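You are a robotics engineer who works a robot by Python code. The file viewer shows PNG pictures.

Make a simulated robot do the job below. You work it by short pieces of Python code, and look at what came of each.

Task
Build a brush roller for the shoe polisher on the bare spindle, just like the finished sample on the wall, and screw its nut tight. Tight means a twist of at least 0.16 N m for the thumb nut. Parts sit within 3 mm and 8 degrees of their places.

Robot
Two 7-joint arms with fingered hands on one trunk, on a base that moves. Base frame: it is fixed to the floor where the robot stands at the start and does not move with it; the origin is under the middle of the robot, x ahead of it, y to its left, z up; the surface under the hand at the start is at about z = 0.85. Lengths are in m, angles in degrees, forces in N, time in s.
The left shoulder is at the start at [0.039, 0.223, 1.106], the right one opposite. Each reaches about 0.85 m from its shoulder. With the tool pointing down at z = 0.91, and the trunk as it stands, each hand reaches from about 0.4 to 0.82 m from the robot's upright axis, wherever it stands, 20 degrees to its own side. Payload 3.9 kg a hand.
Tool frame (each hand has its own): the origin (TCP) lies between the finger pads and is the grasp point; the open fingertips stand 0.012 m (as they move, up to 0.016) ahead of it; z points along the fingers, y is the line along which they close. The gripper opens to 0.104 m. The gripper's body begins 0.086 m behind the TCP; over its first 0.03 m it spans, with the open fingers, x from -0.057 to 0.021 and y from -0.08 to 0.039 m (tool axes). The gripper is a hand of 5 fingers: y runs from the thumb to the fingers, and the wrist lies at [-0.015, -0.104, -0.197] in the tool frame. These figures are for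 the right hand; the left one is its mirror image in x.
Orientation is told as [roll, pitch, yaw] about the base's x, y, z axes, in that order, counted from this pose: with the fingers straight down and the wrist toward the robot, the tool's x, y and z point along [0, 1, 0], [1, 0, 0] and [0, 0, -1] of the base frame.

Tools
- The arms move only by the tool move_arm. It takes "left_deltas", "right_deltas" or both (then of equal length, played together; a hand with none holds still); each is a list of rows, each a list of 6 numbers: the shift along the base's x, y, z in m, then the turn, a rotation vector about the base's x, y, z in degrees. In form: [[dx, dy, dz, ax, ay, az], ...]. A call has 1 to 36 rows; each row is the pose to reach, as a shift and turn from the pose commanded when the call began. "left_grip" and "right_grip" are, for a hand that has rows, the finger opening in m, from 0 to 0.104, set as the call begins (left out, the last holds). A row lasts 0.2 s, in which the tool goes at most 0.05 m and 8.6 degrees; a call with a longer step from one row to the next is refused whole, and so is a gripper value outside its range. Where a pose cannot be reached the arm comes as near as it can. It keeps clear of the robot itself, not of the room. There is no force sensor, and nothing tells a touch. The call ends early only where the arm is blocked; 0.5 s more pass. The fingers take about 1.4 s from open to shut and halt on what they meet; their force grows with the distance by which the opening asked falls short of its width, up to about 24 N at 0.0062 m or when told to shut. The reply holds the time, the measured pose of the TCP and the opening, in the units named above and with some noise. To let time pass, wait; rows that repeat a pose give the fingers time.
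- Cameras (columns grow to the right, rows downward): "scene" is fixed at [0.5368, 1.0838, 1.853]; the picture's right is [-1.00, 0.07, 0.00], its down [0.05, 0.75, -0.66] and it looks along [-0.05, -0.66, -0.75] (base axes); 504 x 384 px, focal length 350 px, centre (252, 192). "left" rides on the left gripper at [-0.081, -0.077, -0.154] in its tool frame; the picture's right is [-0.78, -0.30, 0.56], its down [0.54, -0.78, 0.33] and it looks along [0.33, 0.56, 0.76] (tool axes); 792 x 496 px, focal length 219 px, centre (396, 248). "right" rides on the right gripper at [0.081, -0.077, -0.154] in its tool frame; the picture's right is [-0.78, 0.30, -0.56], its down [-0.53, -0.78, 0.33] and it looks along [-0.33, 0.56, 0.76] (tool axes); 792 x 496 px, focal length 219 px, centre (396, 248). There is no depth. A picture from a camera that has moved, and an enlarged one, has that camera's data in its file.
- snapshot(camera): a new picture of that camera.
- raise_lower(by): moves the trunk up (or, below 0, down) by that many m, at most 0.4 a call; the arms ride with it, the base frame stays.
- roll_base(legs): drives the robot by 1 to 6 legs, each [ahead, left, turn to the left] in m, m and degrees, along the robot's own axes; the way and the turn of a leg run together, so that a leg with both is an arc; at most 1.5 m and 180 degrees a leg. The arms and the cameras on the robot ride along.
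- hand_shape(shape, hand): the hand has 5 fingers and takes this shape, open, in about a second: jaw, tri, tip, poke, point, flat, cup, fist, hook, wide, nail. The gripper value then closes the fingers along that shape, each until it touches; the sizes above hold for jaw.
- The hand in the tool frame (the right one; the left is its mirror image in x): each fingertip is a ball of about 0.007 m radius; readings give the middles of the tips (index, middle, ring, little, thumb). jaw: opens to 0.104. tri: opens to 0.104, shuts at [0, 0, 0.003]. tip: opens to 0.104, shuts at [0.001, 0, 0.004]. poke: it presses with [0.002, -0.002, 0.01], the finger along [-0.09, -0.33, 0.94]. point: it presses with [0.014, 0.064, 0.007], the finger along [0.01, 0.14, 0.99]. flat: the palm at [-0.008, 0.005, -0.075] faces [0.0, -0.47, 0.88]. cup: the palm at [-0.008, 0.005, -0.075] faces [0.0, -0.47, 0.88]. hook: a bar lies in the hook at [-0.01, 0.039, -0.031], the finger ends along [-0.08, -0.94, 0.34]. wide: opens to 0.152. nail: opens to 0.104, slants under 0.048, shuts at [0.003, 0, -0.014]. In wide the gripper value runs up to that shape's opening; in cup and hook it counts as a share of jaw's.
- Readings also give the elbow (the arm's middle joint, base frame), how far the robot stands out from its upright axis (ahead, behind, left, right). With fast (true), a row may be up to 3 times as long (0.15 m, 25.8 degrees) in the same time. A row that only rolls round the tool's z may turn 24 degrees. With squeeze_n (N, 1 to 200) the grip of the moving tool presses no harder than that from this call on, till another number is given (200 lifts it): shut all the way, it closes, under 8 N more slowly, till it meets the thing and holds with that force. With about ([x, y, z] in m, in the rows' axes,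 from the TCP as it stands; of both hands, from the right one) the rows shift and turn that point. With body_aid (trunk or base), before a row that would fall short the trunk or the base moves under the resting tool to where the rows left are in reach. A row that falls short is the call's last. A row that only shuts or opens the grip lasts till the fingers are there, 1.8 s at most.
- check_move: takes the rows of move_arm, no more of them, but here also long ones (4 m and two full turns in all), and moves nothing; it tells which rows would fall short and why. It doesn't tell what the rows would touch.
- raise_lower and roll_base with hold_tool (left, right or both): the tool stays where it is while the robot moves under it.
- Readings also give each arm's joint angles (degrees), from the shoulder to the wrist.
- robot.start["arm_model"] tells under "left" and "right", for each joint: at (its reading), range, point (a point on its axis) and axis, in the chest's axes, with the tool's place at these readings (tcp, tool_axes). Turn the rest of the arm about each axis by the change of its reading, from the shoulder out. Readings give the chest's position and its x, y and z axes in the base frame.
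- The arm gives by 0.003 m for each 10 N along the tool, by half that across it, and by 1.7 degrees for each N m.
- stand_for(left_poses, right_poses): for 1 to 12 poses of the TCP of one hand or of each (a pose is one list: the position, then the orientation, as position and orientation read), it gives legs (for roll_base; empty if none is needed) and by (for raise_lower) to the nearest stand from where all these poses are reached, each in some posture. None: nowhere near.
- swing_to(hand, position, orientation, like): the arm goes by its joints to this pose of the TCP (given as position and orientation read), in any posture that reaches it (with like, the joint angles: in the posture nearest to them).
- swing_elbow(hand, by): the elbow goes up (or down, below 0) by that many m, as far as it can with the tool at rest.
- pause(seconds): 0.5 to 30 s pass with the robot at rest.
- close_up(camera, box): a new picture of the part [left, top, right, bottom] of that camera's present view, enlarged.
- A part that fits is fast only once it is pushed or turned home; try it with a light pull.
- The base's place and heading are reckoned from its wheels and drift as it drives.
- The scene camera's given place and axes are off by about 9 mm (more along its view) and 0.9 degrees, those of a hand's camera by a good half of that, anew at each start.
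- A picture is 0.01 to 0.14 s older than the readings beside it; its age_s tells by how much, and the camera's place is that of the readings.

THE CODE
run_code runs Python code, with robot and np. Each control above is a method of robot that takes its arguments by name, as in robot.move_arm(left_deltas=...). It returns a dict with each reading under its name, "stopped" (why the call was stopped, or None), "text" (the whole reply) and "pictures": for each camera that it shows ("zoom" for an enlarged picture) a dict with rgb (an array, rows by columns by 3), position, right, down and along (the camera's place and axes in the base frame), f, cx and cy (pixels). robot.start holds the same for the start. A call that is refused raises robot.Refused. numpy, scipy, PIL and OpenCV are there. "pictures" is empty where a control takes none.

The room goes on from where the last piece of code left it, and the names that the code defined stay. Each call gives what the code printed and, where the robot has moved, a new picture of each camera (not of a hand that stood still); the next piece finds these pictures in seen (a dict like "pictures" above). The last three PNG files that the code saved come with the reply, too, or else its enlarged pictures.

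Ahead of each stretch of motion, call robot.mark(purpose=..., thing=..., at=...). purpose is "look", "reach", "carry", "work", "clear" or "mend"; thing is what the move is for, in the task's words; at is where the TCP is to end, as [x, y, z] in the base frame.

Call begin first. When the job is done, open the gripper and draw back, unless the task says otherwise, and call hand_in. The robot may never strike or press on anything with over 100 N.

Request:
begin()

```text
The code runs in /workdir/runs/start0.
clock: 0.0
left_position: [0.5034, 0.004, 1.2981]
left_orientation: [0.0, 0.1, 0.1]
left_opening: 0.1039
left_shape: jaw
left_fingertips: [[-0.0065, 0.0576, 0.0036], [0.0107, 0.059, 0.0036], [0.028, 0.0598, -0.0002], [0.0426, 0.0569, -0.019], [0.0001, -0.0587, 0.0021]]
left_joint angles: [128.3, 3.6, -59.9, 59.2, 69.7, -112.8, 50.4]
left_elbow: [0.3099, 0.2261, 1.2918]
right_position: [0.3576, -0.3556, 1.2726]
right_orientation: [0.2, 0.1, -0.1]
right_opening: 0.1034
right_shape: jaw
right_fingertips: [[0.0061, 0.0584, 0.0028], [-0.0105, 0.0586, 0.0041], [-0.028, 0.0588, -0.0002], [-0.0433, 0.0572, -0.0192], [-0.0005, -0.0581, 0.0021]]
right_joint angles: [16.1, 127.0, 31.4, 97.2, -57.8, 85.6, -155.6]
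right_elbow: [0.0225, -0.4765, 1.3099]
trunk travel left (down, up): [-0.225, 0.166]
robot x, y, heading: [-0.0057, 0.0029, -0.1]
stands out: [0.58, 0.405, 0.304, 0.559]
chest position: [-0.0011, -0.0027, 1.1094]
chest axes: [[0.9949, 0.0002, -0.1007], [0.0, 1.0, 0.0017], [0.1007, -0.0017, 0.9949]]
at 0 s; pictures: scene, right, left
```

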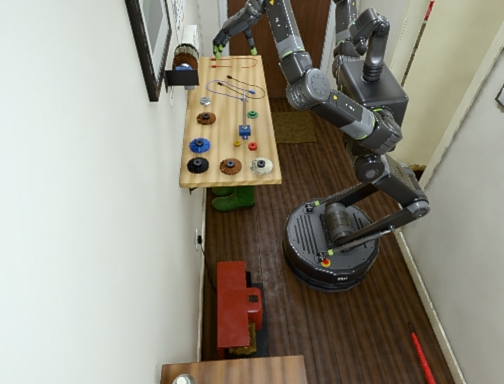

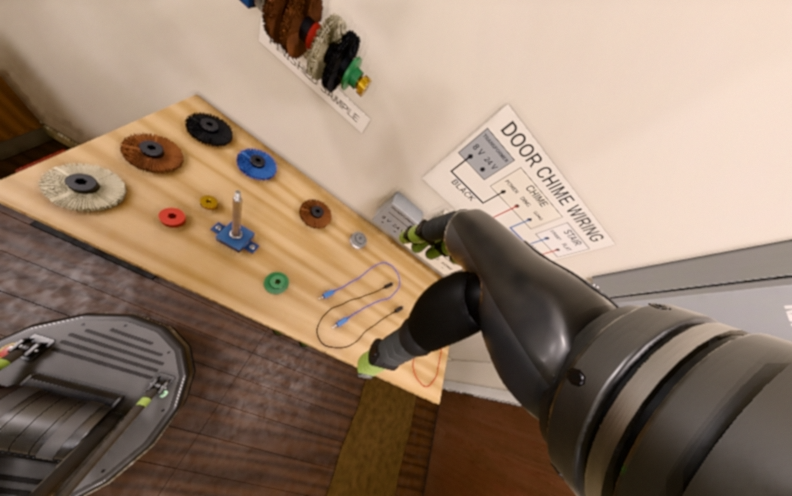

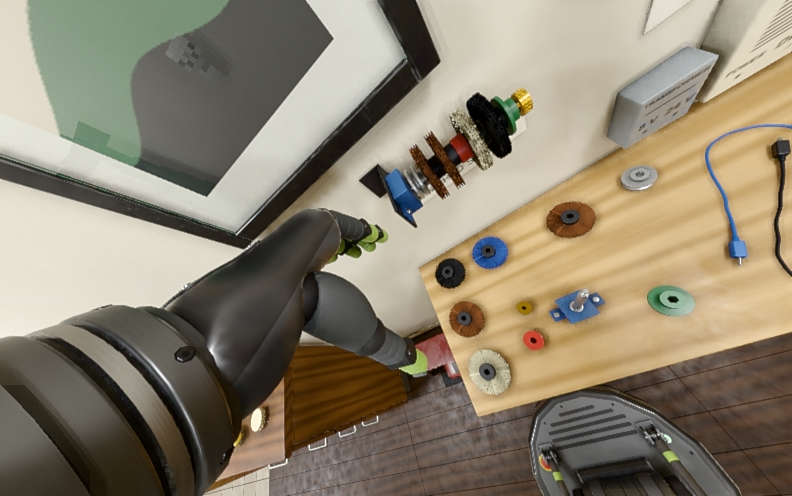

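```python
from PIL import Image
import json
print(robot.start.keys())
for k,v in robot.start['pictures'].items():
    print(k,{a:(np.round(b,4).tolist() if a!='rgb' else b.shape) for a,b in v.items()})
S=robot.start['pictures']
r=robot.close_up(camera='left',box=[350,70,560,240]); z1=r['pictures']['zoom']
print(r['text'])
r=robot.close_up(camera='left',box=[420,150,720,410]); z2=r['pictures']['zoom']
r=robot.close_up(camera='right',box=[220,0,400,120]); z3=r['pictures']['zoom']
print(robot.start['arm_model'])
```

```text
dict_keys(['stopped', 'text', 'clock', 'left_position', 'left_orientation', 'left_opening', 'left_shape', 'left_fingertips', 'left_joint angles', 'left_elbow', 'right_position', 'right_orientation', 'right_opening', 'right_shape', 'right_fingertips', 'right_joint angles', 'right_elbow', 'trunk travel left (down, up)', 'robot x, y, heading', 'stands out', 'chest position', 'chest axes', 'pictures', 'arm_model'])
scene {'position': [0.5368, 1.0838, 1.853], 'right': [-0.9973, 0.0729, 0.0], 'down': [0.0546, 0.7463, -0.6634], 'along': [-0.0484, -0.6616, -0.7483], 'f': 349.5, 'cx': 252.0, 'cy': 192.0, 'age_s': 0.115, 'rgb': (384, 504, 3)}
right {'position': [0.2802, -0.2762, 1.4259], 'right': [0.2964, -0.7768, 0.5556], 'down': [-0.7774, -0.5342, -0.3322], 'along': [0.5549, -0.3335, -0.7621], 'f': 219.2, 'cx': 396.0, 'cy': 248.0, 'age_s': 0.023, 'rgb': (496, 792, 3)}
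left {'position': [0.4277, -0.0774, 1.4509], 'right': [-0.2951, -0.7764, -0.5568], 'down': [-0.7774, 0.534, -0.3325], 'along': [0.5555, 0.3348, -0.7612], 'f': 219.2, 'cx': 396.0, 'cy': 248.0, 'age_s': 0.03, 'rgb': (496, 792, 3)}
2.92 times; it has an f, cx and cy of its own
{'left': {'at': [128.3, 3.62, -59.87, 59.23, 69.73, -112.77, 50.41], 'range': [[-66.0, 170.0], [-23.0, 147.0], [-147.0, 147.0], [2.0, 144.0], [-164.0, 164.0], [-115.0, 115.0], [-172.0, 172.0]], 'point': [[0.0393, 0.1554, 0.0003], [0.0393, 0.2249, 0.0002], [0.1162, 0.2312, 0.061], [0.2904, 0.2287, 0.2115], [0.323, 0.1701, 0.2841], [0.3579, 0.0244, 0.425], [0.3952, 0.0243, 0.3846]], 'axis': [[-0.0002, -1.0, 0.0017], [-0.6203, 0.0014, 0.7844], [-0.7828, -0.064, -0.6189], [0.5613, -0.5022, -0.6579], [-0.1696, 0.7083, -0.6853], [-0.5655, -0.6394, -0.5209], [-0.6786, 0.0018, 0.7345]], 'slides': [False, False, False, False, False, False, False], 'tcp': [0.4815, 0.0089, 0.2392], 'tool_axes': [[-0.0008, 1.0, -0.0032], [0.995, 0.0011, 0.0999], [0.0999, -0.0031, -0.995]]}, 'right': {'at': [16.13, 127.0, 31.45, 97.23, -57.76, 85.57, -155.6], 'range': [[-66.0, 170.0], [-23.0, 147.0], [-147.0, 147.0], [2.0, 144.0], [-164.0, 164.0], [-115.0, 115.0], [-172.0, 172.0]], 'point': [[0.0392, -0.1516, 0.0008], [0.0392, -0.2212, 0.0009], [0.0227, -0.2995, 0.0579], [-0.0016, -0.4762, 0.2035], [0.0664, -0.4512, 0.2707], [0.2142, -0.3663, 0.3857], [0.2516, -0.3665, 0.3453]], 'axis': [[-0.0002, -1.0, 0.0017], [-0.9605, -0.0003, -0.2784], [-0.1677, -0.7976, 0.5794], [-0.6907, 0.5144, 0.5083], [0.719, 0.4128, 0.5591], [-0.3027, 0.9102, -0.2828], [0.6794, -0.0021, -0.7338]], 'slides': [False, False, False, False, False, False, False], 'tcp': [0.3381, -0.3519, 0.2], 'tool_axes': [[0.0005, 1.0, -0.0024], [0.9949, -0.0002, 0.101], [0.101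, -0.0025, -0.9949]]}}
at 0 s; pictures: 002_zoom.png, 003_zoom.png, 004_zoom.png
```

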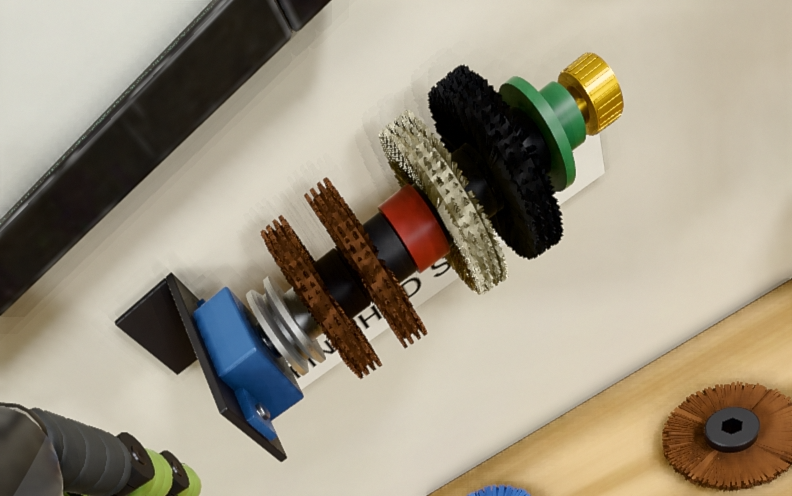

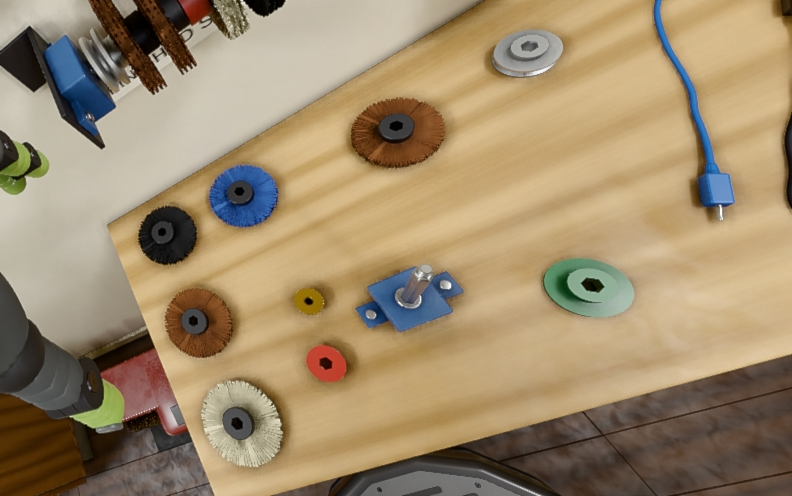

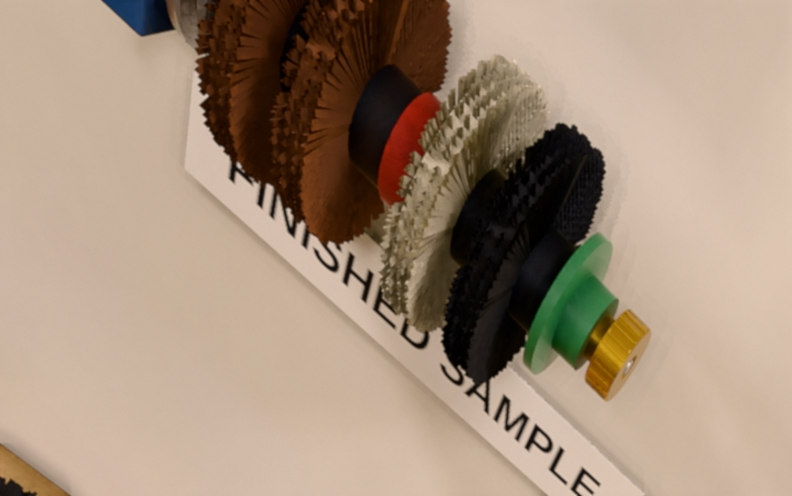

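```python
Z={}
def cu(cam,box,name=None):
    r=robot.close_up(camera=cam,box=box); z=r['pictures']['zoom']
    if name: Z[name]=z
    return z
cu('left',[380,130,480,225],'a');cu('left',[440,80,545,175],'b');cu('left',[545,270,615,335],'sp')
```

```text
at 0 s; pictures: 005_zoom.png, 006_zoom.png, 007_zoom.png
```

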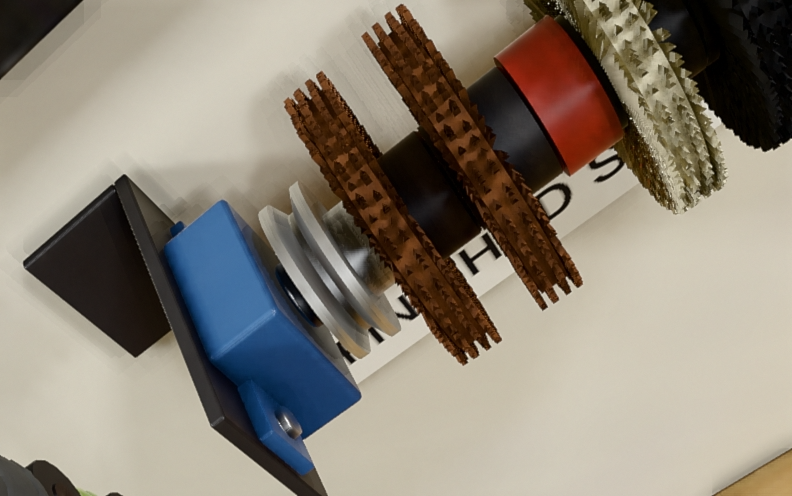

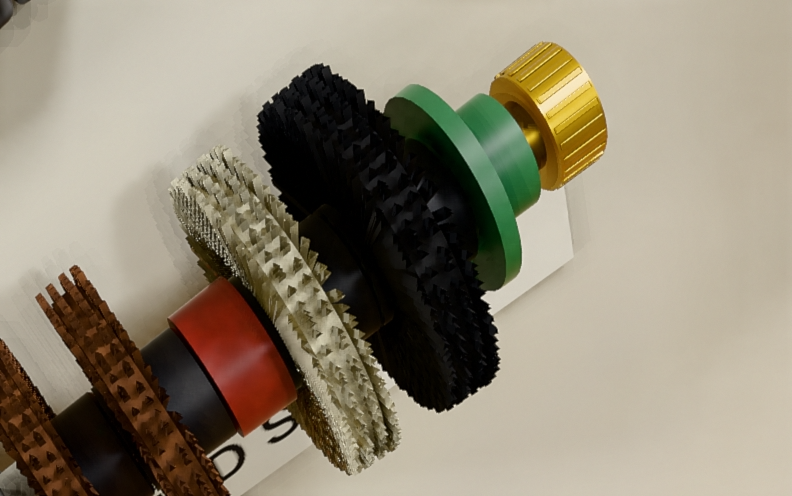

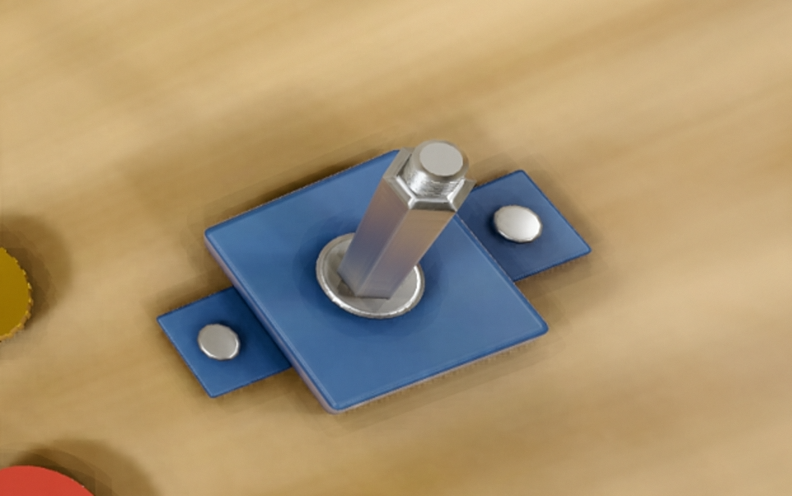

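```python
cu('right',[150,175,300,300],'r1');cu('right',[280,185,400,260],'r2');cu('right',[30,100,240,225],'r3')
```

```text
at 0 s; pictures: 008_zoom.png, 009_zoom.png, 010_zoom.png
```

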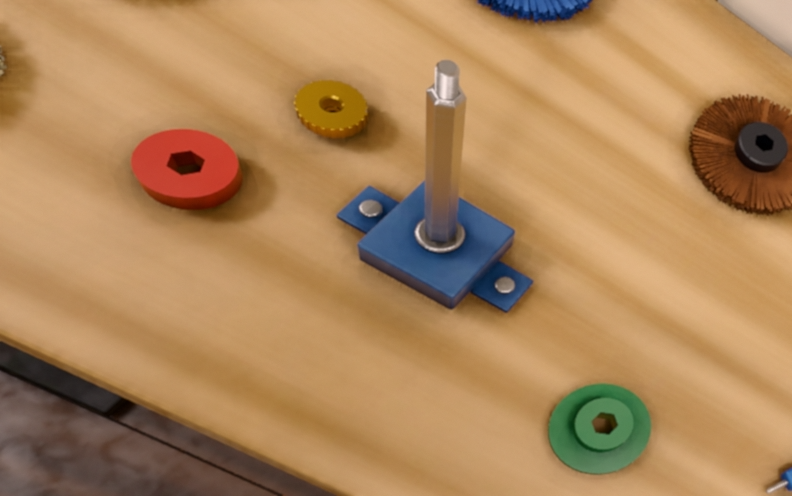

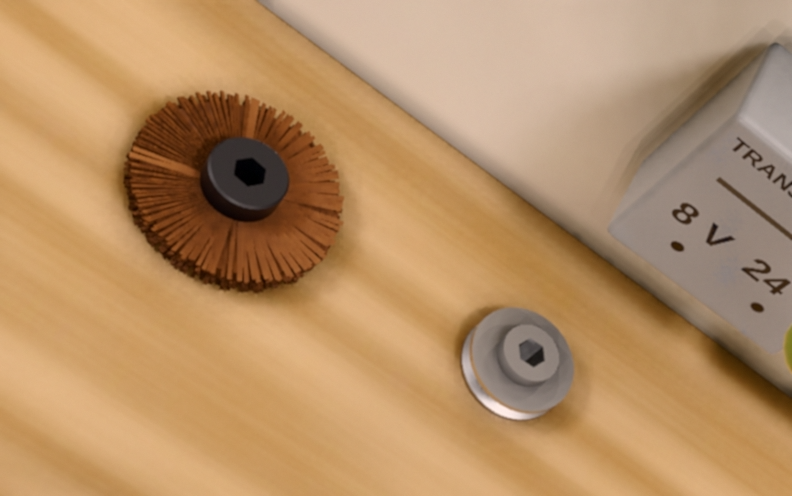

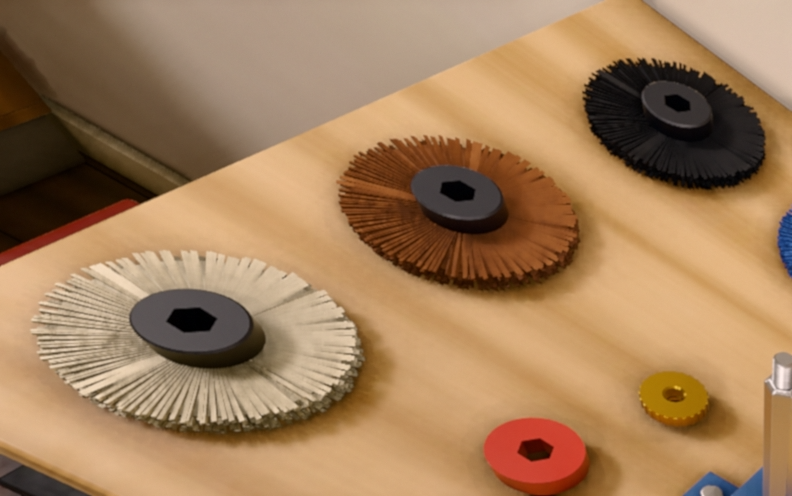

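```python
import cv2
from scipy.spatial.transform import Rotation as Rot
from scipy.optimize import least_squares
def ray(p,u,v):
    d=np.array(p['along'])+np.array(p['right'])*(u-p['cx'])/p['f']+np.array(p['down'])*(v-p['cy'])/p['f']
    return np.array(p['position']),d/np.linalg.norm(d)
def proj(p,X):
    X=np.atleast_2d(X)-np.array(p['position'])
    z=X@np.array(p['along'])
    return np.stack([p['cx']+p['f']*(X@np.array(p['right']))/z,p['cy']+p['f']*(X@np.array(p['down']))/z],1)
def onz(p,u,v,z):
    o,d=ray(p,u,v); return o+d*(z-o[2])/d[2]
def tri(obs):
    A=np.zeros((3,3));b=np.zeros(3);R=[]
    for p,u,v in obs:
        o,d=ray(p,u,v);M=np.eye(3)-np.outer(d,d);A+=M;b+=M@o;R.append((o,M))
    X=np.linalg.solve(A,b)
    return X,[round(float(np.linalg.norm(M@(X-o))*1000),1) for o,M in R]
np.set_printoptions(precision=4,suppress=True,linewidth=160)
L={'pul':(529,46),'brA':(396,125),'blue':(239,191),'black':(162,232),'brB':(193,321),'white':(237,424),'red':(326,363),'nut':(309,301),'green':(592,285),'tip':(424,270),'s1':(371,314),'s2':(445,285)}
Rr={'pul':('r2',531,353),'brA':('r2',250,171),'black':('r3',677,102),'brB':('r3',457,190),'white':('r3',191,319),'red':('r1',185,162),'nut':('r1',331,103),'green':('r1',604,423),'tip':('r1',447,67),'s1':('r1',370,207),'s2':('r1',505,284)}
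P0={}
for k,(n,u,v) in Rr.items():
    X,e=tri([(z2,*L[k]),(Z[n],u,v)]);P0[k]=X;print(k,X,e)
for k in Z: print(k,Z[k]['f'],Z[k]['cx'],Z[k]['cy'],Z[k]['rgb'].shape)
cu('scene',[175,90,285,190],'sc');cu('scene',[155,20,225,110],'sc2')
```

```text
pul [ 0.652  -0.4043  0.8582] [5.2, 5.2]
brA [ 0.6455 -0.2575  0.8647] [4.5, 4.5]
black [0.6762 0.0556 0.8725] [3.1, 3.1]
brB [0.5448 0.0729 0.8724] [3.4, 3.4]
white [0.4213 0.0797 0.873 ] [3.6, 3.6]
red [ 0.445  -0.0405  0.8603] [4.0, 4.0]
nut [ 0.5102 -0.0625  0.861 ] [3.6, 3.6]
green [ 0.4249 -0.276   0.8546] [4.0, 4.0]
tip [ 0.4728 -0.1477  1.0433] [1.0, 1.0]
s1 [ 0.4731 -0.1095  0.8504] [4.0, 4.0]
s2 [ 0.4717 -0.1862  0.847 ] [3.5, 3.5]
a 1144.5 218.5 616.1 (496, 792, 3)
b 1144.5 -107.8 877.1 (496, 792, 3)
sp 1672.8 -1008.1 -167.9 (496, 792, 3)
r1 869.9 1074.5 289.7 (496, 792, 3)
r2 1446.8 765.6 416.3 (496, 792, 3)
r3 826.8 1380.3 570.5 (496, 792, 3)
at 0 s; pictures: 011_zoom.png, 012_zoom.png
```

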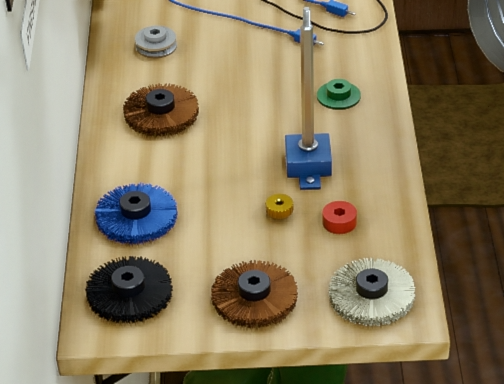

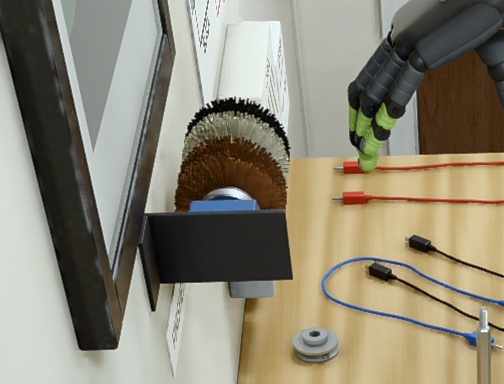

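```python
P0['blue']=onz(z2,*L['blue'],0.868)
def base_pic(cam):
    return robot.snapshot(camera=cam)
def zoom_at(cam,p,X,w=132):
    H,W=p['rgb'].shape[:2]
    h=w*H/W
    u,v=proj(p,X)[0]
    l=int(round(np.clip(u-w/2,0,W-w)));t=int(round(np.clip(v-h/2,0,H-h)))
    r=robot.close_up(camera=cam,box=[l,t,l+int(w),t+int(round(h))]);z=r['pictures']['zoom']
    z['cam']=cam
    s='left' if cam=='left' else 'right'
    z['tcp']=r.get(s+'_position');z['ori']=r.get(s+'_orientation')
    return z
def rect(p,C,half=0.03,n=300):
    # top view: image up=+x, left=+y
    g=(np.arange(n)+0.5)/n*2*half-half
    yy,xx=np.meshgrid(-g,-g)
    X=np.stack([C[0]+xx.ravel(),C[1]+yy.ravel(),np.full(n*n,C[2])],1)
    uv=proj(p,X).astype(np.float32)-0.5
    return cv2.remap(p['rgb'],uv[:,0].reshape(n,n),uv[:,1].reshape(n,n),cv2.INTER_CUBIC)
def save(name,im): Image.fromarray(im).save(name)
def gam(im,g=0.6): return (255*(im/255.)**g).astype(np.uint8)
V0={}
names=['pul','brA','brB','red','white','black','green','nut','blue','tip']
for k in names:
    for cam in ['left','right','scene']:
        V0[k,cam]=zoom_at(cam,S[cam],P0[k],w=110 if cam!='scene' else 72)
r=robot.close_up(camera='left',box=[0,0,100,60]);print(r.keys())
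for cam in ['left','right','scene']:
    ims=[gam(rect(V0[k,cam],P0[k],0.03 if cam!='scene' else 0.04)) for k in names]
    save(f'm_{cam}.png',np.vstack([np.hstack(ims[:5]),np.hstack(ims[5:])]))
```

```text
dict_keys(['stopped', 'text', '7.92 times; it has an f, cx and cy of its own', 'pictures'])
at 0 s; pictures: m_left.png, m_right.png, m_scene.png
```

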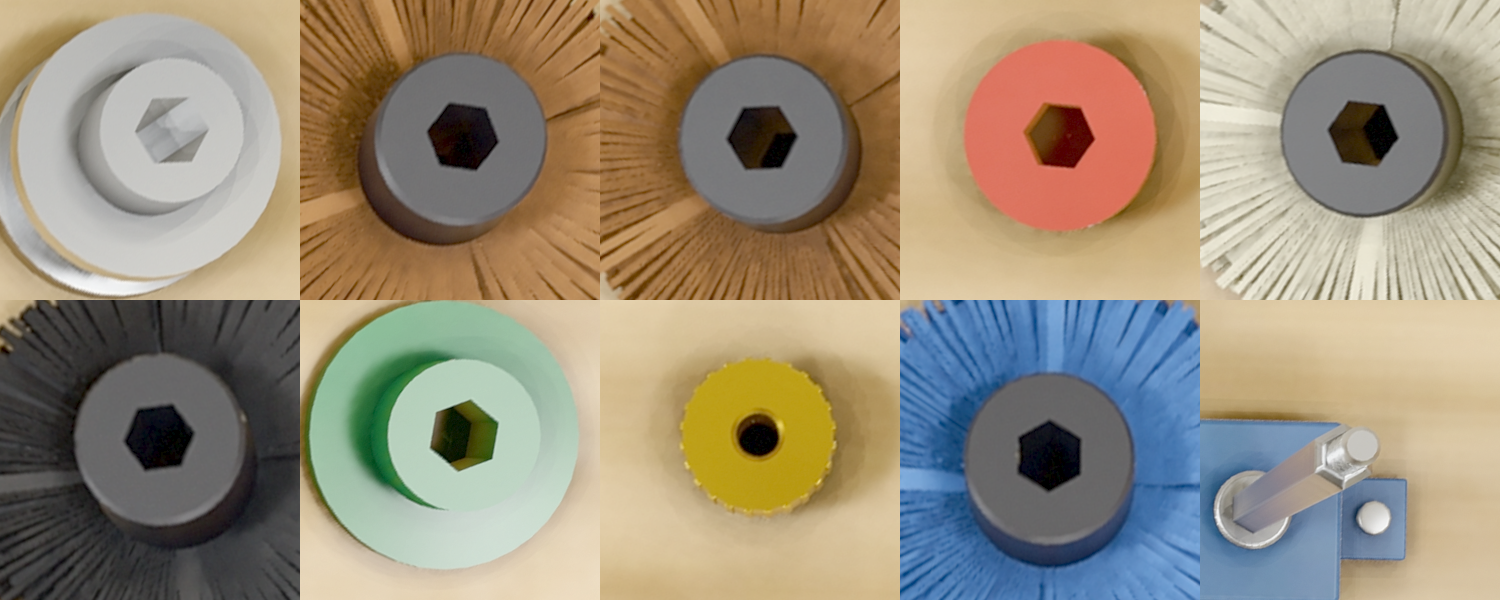

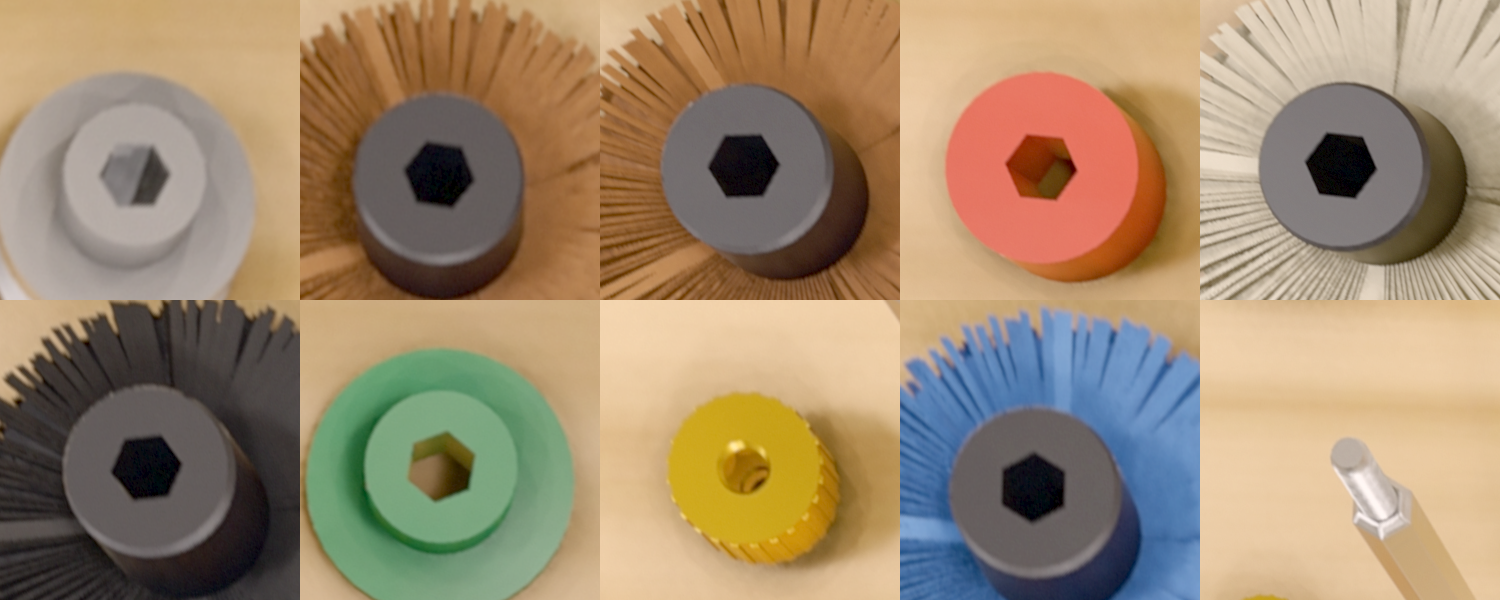

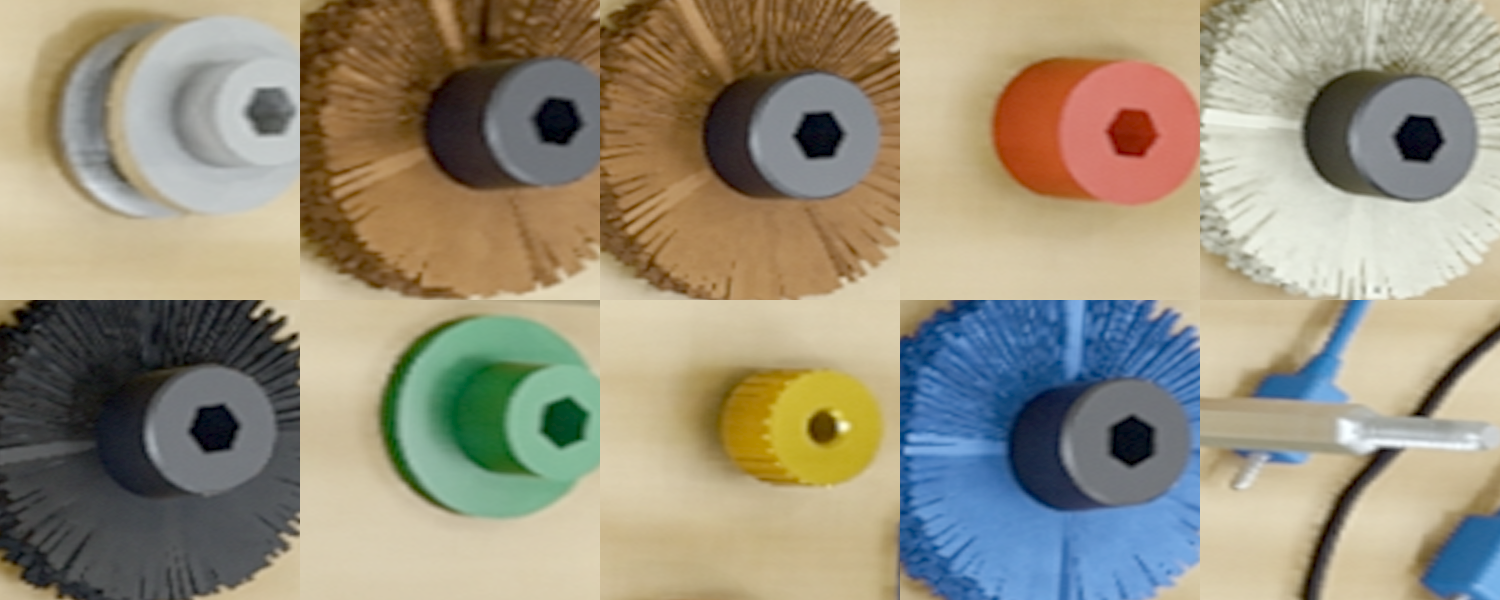

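```python
from scipy.ndimage import map_coordinates, gaussian_filter
from scipy.optimize import minimize
def sample(img,uv):
    return np.stack([map_coordinates(img[...,c],[uv[:,1]-0.5,uv[:,0]-0.5],order=1,mode='nearest') for c in range(img.shape[2])],1)
def hexpts(c,ang,af,n=7):
    # ang: direction (deg, from +x about +z) of a corner
    P=[];N=[]
    for i in range(6):
        a=np.radians(ang+30+60*i);nn=np.array([np.cos(a),np.sin(a),0]);t=np.array([-nn[1],nn[0],0])
        for s in np.linspace(-0.36,0.36,n):
            P.append(np.array(c)+nn*af/2+t*s*af/np.sqrt(3));N.append(nn)
    return np.array(P),np.array(N)
def circpts(c,r,n=60,a0=0,a1=360):
    a=np.radians(np.linspace(a0,a1,n,endpoint=False));N=np.stack([np.cos(a),np.sin(a),0*a],1)
    return np.array(c)+r*N,N
def prep(p,s=0.8):
    if ('g',s) not in p: p['g',s]=gaussian_filter(255*(p['rgb']/255.)**0.8,(s,s,0))
    return p['g',s]
def score(p,P,N,d,s=0.8):
    g=prep(p,s)
    return np.sqrt(np.linalg.norm(sample(g,proj(p,P+N*d))-sample(g,proj(p,P-N*d)),axis=1)+1).mean()
def edges(p,P,N,rng,d):
    g=prep(p);ts=np.linspace(-rng,rng,41)
    G=np.array([np.linalg.norm(sample(g,proj(p,P+N*(t+d)))-sample(g,proj(p,P+N*(t-d))),axis=1) for t in ts])
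    i=G.argmax(0);gm=G.max(0)
    W=np.clip(G-0.7*gm,0,None)*(np.abs(ts[:,None]-ts[i][None])<3*d)
    t=(W*ts[:,None]).sum(0)/(W.sum(0)+1e-9)
    return P+N*t[:,None],gm
def fit_hex(p,C,ang=None,af=0.0125,srch=0.001):
    C=np.array(C,float);px=np.linalg.norm(C-p['position'])/p['f']
    best=(-1,)
    gs=np.arange(-srch,srch+1e-9,0.0005)
    for a in (np.arange(0,60,7.5) if ang is None else [ang]):
        P,N=hexpts(C,a,af,4)
        for dx in gs:
            for dy in gs:
                s=score(p,P+[dx,dy,0],N,0.0005)
                if s>best[0]:best=(s,dx,dy,a)
    x=np.array([C[0]+best[1],C[1]+best[2],best[3],af])
    for rng in [0.001,0.0006,0.0005]:
        P,N=hexpts([x[0],x[1],C[2]],x[2],x[3],9);E,gm=edges(p,P,N,max(rng,1.5*px),max(0.7*px,0.00012))
        w=np.clip(gm/np.median(gm),0,1)
        def f(y):
            P2,N2=hexpts([y[0]/1e3,y[1]/1e3,C[2]],y[2],y[3]/1e3,9);return w*((E-P2)*N2).sum(1)*1e3
        o=least_squares(f,x*[1e3,1e3,1,1e3],loss='soft_l1',f_scale=0.08);x=o.x/[1e3,1e3,1,1e3]
    return dict(c=np.array([x[0],x[1],C[2]]),ang=x[2]%60,af=x[3],rms=np.median(np.abs(o.fun)))
def fit_circ(p,C,r,rngs=(0.0012,0.0007,0.0005),a0=0,a1=360,fixr=False):
    C=np.array(C,float);px=np.linalg.norm(C-p['position'])/p['f'];x=np.array([C[0],C[1],r])*1e3
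    for rng in rngs:
        P,N=circpts([x[0]/1e3,x[1]/1e3,C[2]],x[2]/1e3,90,a0,a1);E,gm=edges(p,P,N,max(rng,1.5*px),max(0.7*px,0.00012))
        w=np.clip(gm/np.median(gm),0,1)
        o=least_squares(lambda y:np.r_[w*(np.linalg.norm(E[:,:2]*1e3-y[:2],axis=1)-y[2]),(y[2]-r*1e3)*(100 if fixr else 0)],x,loss='soft_l1',f_scale=0.08);x=o.x
    return dict(c=np.array([x[0]/1e3,x[1]/1e3,C[2]]),r=x[2]/1e3,rms=np.median(np.abs(o.fun)))
def r2w(C,half,u,v,n=300):
    return np.array([C[0]+half-v/n*2*half,C[1]+half-u/n*2*half,C[2]])
init={'left':[(172,129),(463,137),(762,138),(1059,136),(1363,133),(159,438),(463,435),(758,435),(1050,455),(1362,444)],
'right':[(134,175),(439,175),(743,166),(1041,167),(1341,166),(146,467),(441,467),(744,467),(1033,487),(1349,454)],
'scene':[(269,111),(557,121),(820,134),(1133,133),(1420,138),(215,428),(564,424),(828,426),(1132,442),(1488,436)]}
F0={}
for cam in init:
    half=0.04 if cam=='scene' else 0.03
    for k,(u,v) in zip(names,init[cam]):
        C=r2w(P0[k],half,u%300,v%300);p=V0[k,cam]
        if k=='nut': f=fit_circ(p,C,0.0148)
        elif k=='tip': f=dict(c=C)
        else: f=fit_hex(p,C)
        F0[k,cam]=f;print(cam,k,{a:np.round(b,4) for a,b in f.items()})
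```

```text
left pul {'c': array([ 0.6559, -0.4086,  0.8582]), 'ang': np.float64(32.1029), 'af': np.float64(0.0129), 'rms': np.float64(0.017)}
left brA {'c': array([ 0.6482, -0.2601,  0.8647]), 'ang': np.float64(21.443), 'af': np.float64(0.0127), 'rms': np.float64(0.0221)}
left brB {'c': array([0.5473, 0.0705, 0.8724]), 'ang': np.float64(32.4873), 'af': np.float64(0.0125), 'rms': np.float64(0.0159)}
left red {'c': array([ 0.4478, -0.0424,  0.8603]), 'ang': np.float64(24.2662), 'af': np.float64(0.0123), 'rms': np.float64(0.0363)}
left white {'c': array([0.4245, 0.0771, 0.873 ]), 'ang': np.float64(23.4811), 'af': np.float64(0.0124), 'rms': np.float64(0.0193)}
left black {'c': array([0.6787, 0.0538, 0.8725]), 'ang': np.float64(37.416), 'af': np.float64(0.0124), 'rms': np.float64(0.0159)}
left green {'c': array([ 0.4278, -0.2789,  0.8546]), 'ang': np.float64(50.0646), 'af': np.float64(0.0127), 'rms': np.float64(0.0096)}
left nut {'c': array([ 0.5133, -0.0642,  0.861 ]), 'r': np.float64(0.0152), 'rms': np.float64(0.1556)}
left blue {'c': array([ 0.6747, -0.0684,  0.868 ]), 'ang': np.float64(58.8227), 'af': np.float64(0.0125), 'rms': np.float64(0.0315)}
left tip {'c': array([ 0.474 , -0.1501,  1.0433])}
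right pul {'c': array([ 0.647 , -0.4012,  0.8582]), 'ang': np.float64(31.2194), 'af': np.float64(0.0124), 'rms': np.float64(0.0559)}
right brA {'c': array([ 0.6405, -0.2554,  0.8647]), 'ang': np.float64(21.2683), 'af': np.float64(0.0123), 'rms': np.float64(0.0209)}
right brB {'c': array([0.5416, 0.0741, 0.8724]), 'ang': np.float64(31.7463), 'af': np.float64(0.0125), 'rms': np.float64(0.042)}
right red {'c': array([ 0.4415, -0.0388,  0.8603]), 'ang': np.float64(24.0313), 'af': np.float64(0.0125), 'rms': np.float64(0.0208)}
right white {'c': array([0.4181, 0.0815, 0.873 ]), 'ang': np.float64(23.4111), 'af': np.float64(0.0125), 'rms': np.float64(0.0426)}
right black {'c': array([0.6727, 0.0562, 0.8725]), 'ang': np.float64(36.669), 'af': np.float64(0.0123), 'rms': np.float64(0.0525)}
right green {'c': array([ 0.4215, -0.2742,  0.8546]), 'ang': np.float64(49.992), 'af': np.float64(0.0125), 'rms': np.float64(0.0158)}
right nut {'c': array([ 0.5063, -0.0615,  0.861 ]), 'r': np.float64(0.0155), 'rms': np.float64(0.1481)}
right blue {'c': array([ 0.6683, -0.0652,  0.868 ]), 'ang': np.float64(58.4289), 'af': np.float64(0.0124), 'rms': np.float64(0.0457)}
right tip {'c': array([ 0.472 , -0.1475,  1.0433])}
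scene pul {'c': array([ 0.6622, -0.4364,  0.8582]), 'ang': np.float64(30.7357), 'af': np.float64(0.0123), 'rms': np.float64(0.1166)}
scene brA {'c': array([ 0.6532, -0.2861,  0.8647]), 'ang': np.float64(22.7986), 'af': np.float64(0.0122), 'rms': np.float64(0.0495)}
scene brB {'c': array([0.5487, 0.0545, 0.8724]), 'ang': np.float64(32.9972), 'af': np.float64(0.0122), 'rms': np.float64(0.0515)}
scene red {'c': array([ 0.4495, -0.0624,  0.8603]), 'ang': np.float64(24.0485), 'af': np.float64(0.0124), 'rms': np.float64(0.0672)}
scene white {'c': array([0.4242, 0.0614, 0.873 ]), 'ang': np.float64(24.7054), 'af': np.float64(0.0122), 'rms': np.float64(0.0466)}
scene black {'c': array([0.6819, 0.0383, 0.8725]), 'ang': np.float64(37.6593), 'af': np.float64(0.0123), 'rms': np.float64(0.0413)}
scene green {'c': array([ 0.4322, -0.3065,  0.8546]), 'ang': np.float64(49.9315), 'af': np.float64(0.0123), 'rms': np.float64(0.0496)}
scene nut {'c': array([ 0.5161, -0.0825,  0.861 ]), 'r': np.float64(0.0153), 'rms': np.float64(0.1002)}
scene blue {'c': array([ 0.6782, -0.0903,  0.868 ]), 'ang': np.float64(59.1473), 'af': np.float64(0.0124), 'rms': np.float64(0.0522)}
scene tip {'c': array([ 0.4765, -0.1845,  1.0433])}
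at 0 s; pictures: none, as the robot has not moved
```

```python
for cam in ['left','right']:
    print(np.array([np.r_[V0[k,cam]['position'],V0[k,cam]['along']] for k in names]).std(0), V0['pul',cam]['position'], S[cam]['position'])
def Rm(p): 
    M=np.array([p['right'],p['down'],p['along']]).T
    U,_,Vt=np.linalg.svd(M);return U@Vt
OBS=[]  # (cam, group, pointname, normalized xy, sigma)
GR={}   # (cam,group)->(pos,R)
def addobs(cam,g,k,p,X,sig=0.0002):
    uv=proj(p,X)[0];OBS.append((cam,g,k,np.array([(uv[0]-p['cx'])/p['f'],(uv[1]-p['cy'])/p['f']]),sig))
def setgroup(cam,g,ps):
    GR[cam,g]=(np.mean([p['position'] for p in ps],0),Rot.from_matrix([Rm(p) for p in ps]).mean().as_matrix())
for cam in init:
    setgroup(cam,0,[V0[k,cam] for k in names])
    for k in names: addobs(cam,0,k,V0[k,cam],F0[k,cam]['c'],0.0002 if k not in('tip','nut') else 0.0005)
PT={k:P0[k].copy() for k in names}
CAL={c:np.zeros(6) for c in ['left','right','scene']};GC={}
def apply(pos,R,c): return pos+R@c[:3]/1e3, R@Rot.from_rotvec(np.radians(c[3:])).as_matrix()
EXTRA=[]
def BA(verbose=True,gp=0.4,gr=0.1):
    cams=['left','right','scene'];ks=sorted({o[2] for o in OBS});gs=[g for g in GR if g[0]!='scene']
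    x0=np.r_[np.concatenate([CAL[c] for c in cams]),np.concatenate([GC.get(g,np.zeros(6)) for g in gs]),np.concatenate([PT[k]*1e3 for k in ks])]
    def un(x):
        return {c:x[6*i:6*i+6] for i,c in enumerate(cams)},{g:x[18+6*i:24+6*i] for i,g in enumerate(gs)},{k:x[18+6*len(gs)+3*i:21+6*len(gs)+3*i]/1e3 for i,k in enumerate(ks)}
    def f(x):
        C,G,P=un(x);r=[];T={}
        for g in GR:
            T[g]=apply(*GR[g],C[g[0]]+G.get(g,0))
        for cam,g,k,xy,s in OBS:
            o,R=T[cam,g];q=R.T@(P[k]-o);r.append((q[:2]/q[2]-xy)/(s/q[2]))
        r.append(C['left']/[3,3,3,.3,.3,.3]);r.append(C['right']/[3,3,3,.3,.3,.3]);r.append(C['scene']/[5,5,10,.55,.55,.55])
        for g in gs: r.append(G[g]/[gp,gp,gp,gr,gr,gr])
        zs=np.array([P[k][2] for k in ['brA','brB','white','black','blue']]);r.append((zs-zs.mean())/0.0004)
        for e in EXTRA: r.append(e(P))
        return np.concatenate(r)
    o=least_squares(f,x0);C,G,P=un(o.x);CAL.update(C);GC.update(G);PT.update(P)
    sd=np.sqrt(np.diag(np.linalg.inv(o.jac.T@o.jac)));Cs,Gs,Ps=un(sd)
    if verbose:
        for c in cams: print(c,C[c].round(2),Cs[c].round(2))
        for g in gs: print(g,G[g].round(2))
        for k in ks: print(k,P[k],(Ps[k]*1e3).round(1))
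        res=o.fun[:2*len(OBS)].reshape(-1,2);print('rms',res.std())
        for ob,r in zip(OBS,res):
            if np.linalg.norm(r)>2.5: print('  big',ob[:3],r.round(1))
def cor(p,cam=None,g=None):
    cam=cam or p['cam']
    pos,R=GR[cam,g] if g is not None else (np.array(p['position']),Rm(p))
    o,R=apply(pos,R,CAL[cam]+(GC.get((cam,g),0)))
    q=dict(p);q.update(position=o,right=R[:,0],down=R[:,1],along=R[:,2],cam=cam);return q
BA()
```

```text
[0. 0. 0. 0. 0. 0.] [ 0.4277 -0.0774  1.4509] [ 0.4277 -0.0774  1.4509]
[0. 0. 0. 0. 0. 0.] [ 0.2802 -0.2762  1.4259] [ 0.2802 -0.2762  1.4259]
left [ 3.06 -1.38 -3.73 -0.5  -0.12  0.07] [2.16 2.09 2.05 0.16 0.16 0.16]
right [-1.85 -2.   -1.96  0.27  0.53 -0.5 ] [2.24 2.35 2.15 0.16 0.14 0.16]
scene [-5.25  7.82 12.66  0.08  0.53  0.26] [3.67 3.99 7.02 0.1  0.13 0.15]
('left', 0) [ 0.05 -0.02 -0.07 -0.06 -0.01  0.01]
('right', 0) [-0.03 -0.04 -0.03  0.03  0.06 -0.06]
black [0.6706 0.0528 0.8768] [3.  2.6 3.7]
blue [ 0.6652 -0.0686  0.8766] [3.  2.5 3.8]
brA [ 0.6387 -0.2565  0.8762] [3.  2.7 3.8]
brB [0.5401 0.0692 0.8766] [2.6 2.6 3.7]
green [ 0.4229 -0.2767  0.8654] [2.5 2.6 3.9]
nut [ 0.5067 -0.0651  0.8657] [2.6 2.4 3.8]
pul [ 0.6459 -0.4003  0.8717] [3.2 3.2 3.9]
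red [ 0.4416 -0.0437  0.8661] [2.4 2.4 3.8]
tip [ 0.4686 -0.1505  1.0539] [2.3 2.3 3. ]
white [0.4178 0.0757 0.8764] [2.4 2.5 3.7]
rms 0.1858697617674475
at 0 s; pictures: none, as the robot has not moved
```

```python
zb=cor(Z['b'],'left');za=cor(Z['a'],'left');zr=cor(z3,'right');zl=cor(z1,'left')
# sample: label corner + rough axis
print(tri([(zl,603,100),(zr,630,364)]))
print(tri([(zl,415,226),(zr,412,150)]))
A=tri([(zl,603,100),(zr,630,364)])[0]
def plane_view(p,O,e1,e2,r1,r2,res=0.0002):
    a=np.arange(r1[0],r1[1],res);b=np.arange(r2[1],r2[0],-res);aa,bb=np.meshgrid(a,b)
    X=O+aa.reshape(-1,1)*e1+bb.reshape(-1,1)*e2
    uv=proj(p,X).astype(np.float32)-0.5
    return cv2.remap(p['rgb'],uv[:,0].reshape(aa.shape),uv[:,1].reshape(aa.shape),cv2.INTER_CUBIC)
ax=np.array([0,-1,0.])
v=A-zl['position'];v[1]=0;v/=np.linalg.norm(v);e2=np.cross(ax,v)*-1
im=gam(plane_view(zl,A,ax,e2,(-0.24,0.02),(-0.07,0.07),0.0002),0.55).copy()
for i in range(0,27):
    x=int(i*50);cv2.line(im,(x,0),(x,15),(255,0,0),1);cv2.putText(im,str(i*10-240),(x-14,30),0,0.35,(255,0,0))
save('samp.png',im)
ims=[]
for k in ['brA','brB','white','black','blue']:
    ims.append(gam(rect(cor(V0[k,'left']),PT[k]-[0,0,0.014],0.06,300)))
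ims2=[]
for k in ['pul','green','red','nut','brB']:
    p=cor(V0[k,'scene']);d=PT[k]-p['position'];d/=np.linalg.norm(d);e1=np.cross(d,[0,0,1]);e1/=np.linalg.norm(e1)
    ims2.append(gam(plane_view(p,PT[k],e1,np.array([0,0,1.]),(-0.045,0.04499),(-0.06,0.02999),0.0003)))
save('parts.png',np.vstack([np.hstack(ims),np.hstack(ims2)]))
for k,r0 in [('pul',0.014),('brA',0.0165),('brB',0.0165),('red',0.019),('white',0.0165),('black',0.0165),('green',0.015),('nut',0.015)]:
    f=fit_circ(cor(V0[k,'left'],g=0),PT[k],r0);h=fit_hex(cor(V0[k,'left'],g=0),PT[k]) if k!='nut' else {}
    print(k,f,h.get('ang'),h.get('af'))
```

```text
(array([ 0.6736, -0.213 ,  1.2101]), [3.1, 3.1])
(array([ 0.6683, -0.1207,  1.2188]), [2.2, 2.2])
pul {'c': array([ 0.6459, -0.4003,  0.8717]), 'r': np.float64(0.013986075539331516), 'rms': np.float64(0.03345669893420755)} 32.47053515553769 0.012513102461772563
brA {'c': array([ 0.638 , -0.2561,  0.8762]), 'r': np.float64(0.016768869166791725), 'rms': np.float64(0.05889302722855305)} 21.734538971648966 0.01241903447855998
brB {'c': array([0.5394, 0.0691, 0.8766]), 'r': np.float64(0.01654029732127875), 'rms': np.float64(0.08336866950194732)} 32.69786529579679 0.012397543924952115
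red {'c': array([ 0.4416, -0.0438,  0.8661]), 'r': np.float64(0.019002993466399533), 'rms': np.float64(0.04099579599439451)} 24.55411516635073 0.012247057944476739
white {'c': array([0.4178, 0.076 , 0.8764]), 'r': np.float64(0.01642829162617282), 'rms': np.float64(0.14484018004340718)} 23.736501478630238 0.012409201689998855
black {'c': array([0.67  , 0.0527, 0.8768]), 'r': np.float64(0.016926640609015563), 'rms': np.float64(0.054626035712453565)} 37.60951917969835 0.012343020715324516
green {'c': array([ 0.4228, -0.2766,  0.8654]), 'r': np.float64(0.015012492913168737), 'rms': np.float64(0.01714665468741572)} 50.42803962407921 0.012424408856887666
nut {'c': array([ 0.5068, -0.065 ,  0.8657]), 'r': np.float64(0.015148810026681074), 'rms': np.float64(0.15941626819322874)} None None
at 0 s; pictures: samp.png, parts.png
```

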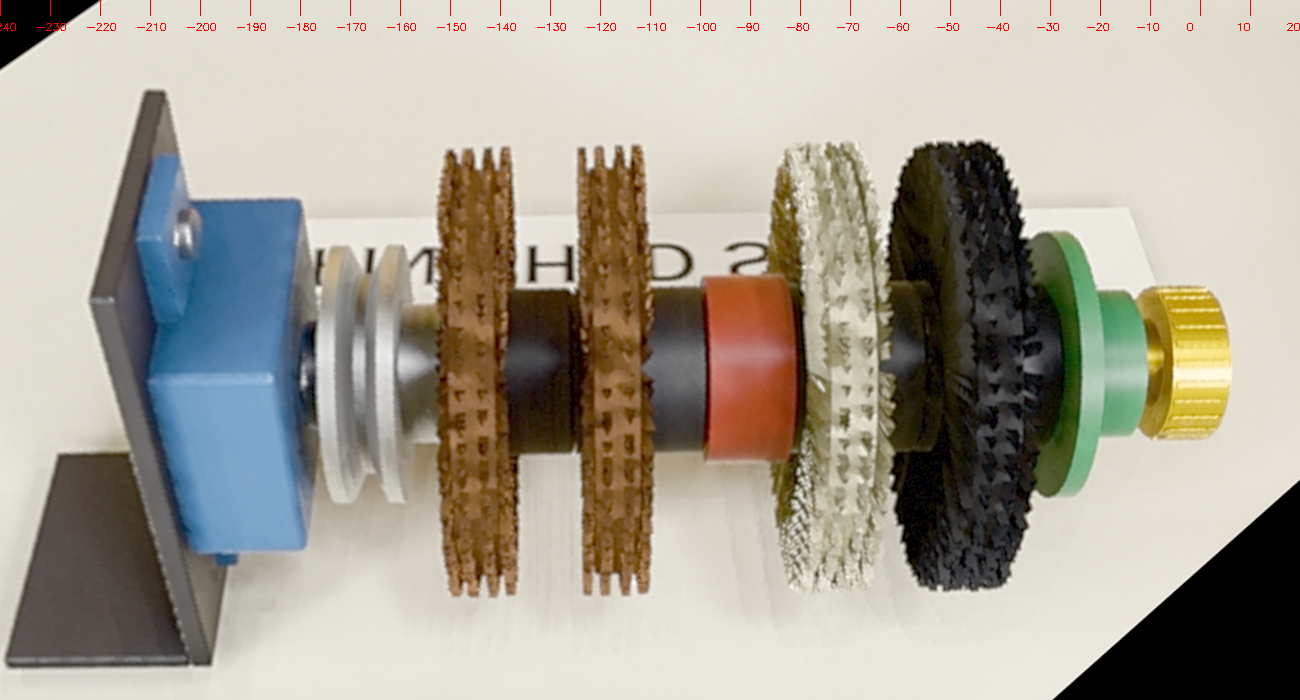

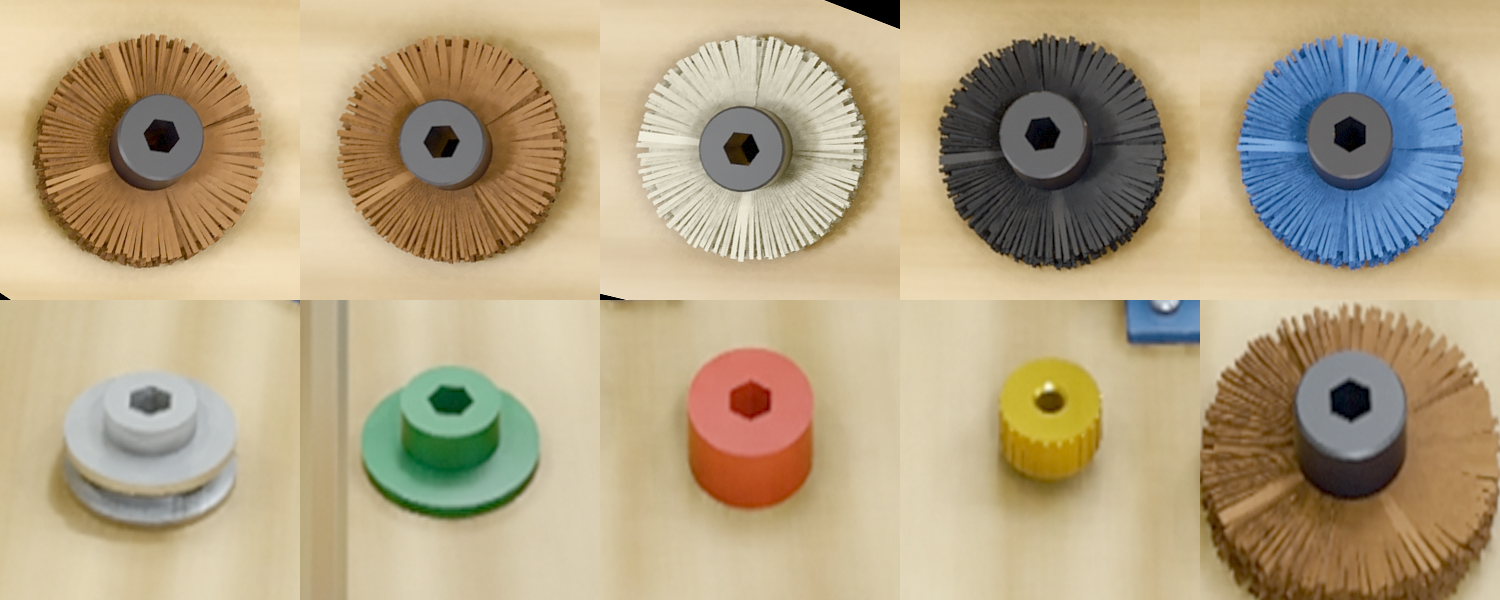

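```python
T=PT['tip'].copy()
ims=[]
for cam in ['left','right']:
    p=cor(V0['tip',cam],g=0)
    for dz in [0,0.017,0.020]:
        im=rect(p,T-[0,0,dz],0.015,400).copy()
        cv2.drawMarker(im,(200,200),(255,0,0),0,12,1);cv2.circle(im,(200,200),int(0.00693/0.03*400),(0,255,0),1);ims.append(im)
save('a.png',np.vstack([np.hstack(ims[:3]),np.hstack(ims[3:])]))
ims=[]
for cam in ['left','right','scene']:
    p=cor(zoom_at(cam,S[cam],T-[0,0,0.1],w=132 if cam!='scene' else 84),g=0)
    d=T-p['position'];e1=np.cross(d,[0,0,1]);e1/=np.linalg.norm(e1)
    im=plane_view(p,T*[1,1,0],e1,np.array([0,0,1.]),(-0.04,0.03999),(0.8201,1.07),0.00025).copy()
    for z in np.arange(0.83,1.07,0.01):
        y=int((1.07-z)/0.00025);cv2.line(im,(0,y),(12,y),(255,0,0),1);cv2.putText(im,'%.2f'%z,(14,y+4),0,0.35,(255,0,0))
    ims.append(im)
save('b.png',np.hstack(ims))
z=cu('right',[340,215,450,385]);save('c.png',z['rgb'])
```

```text
at 0 s; pictures: a.png, b.png, c.png
```

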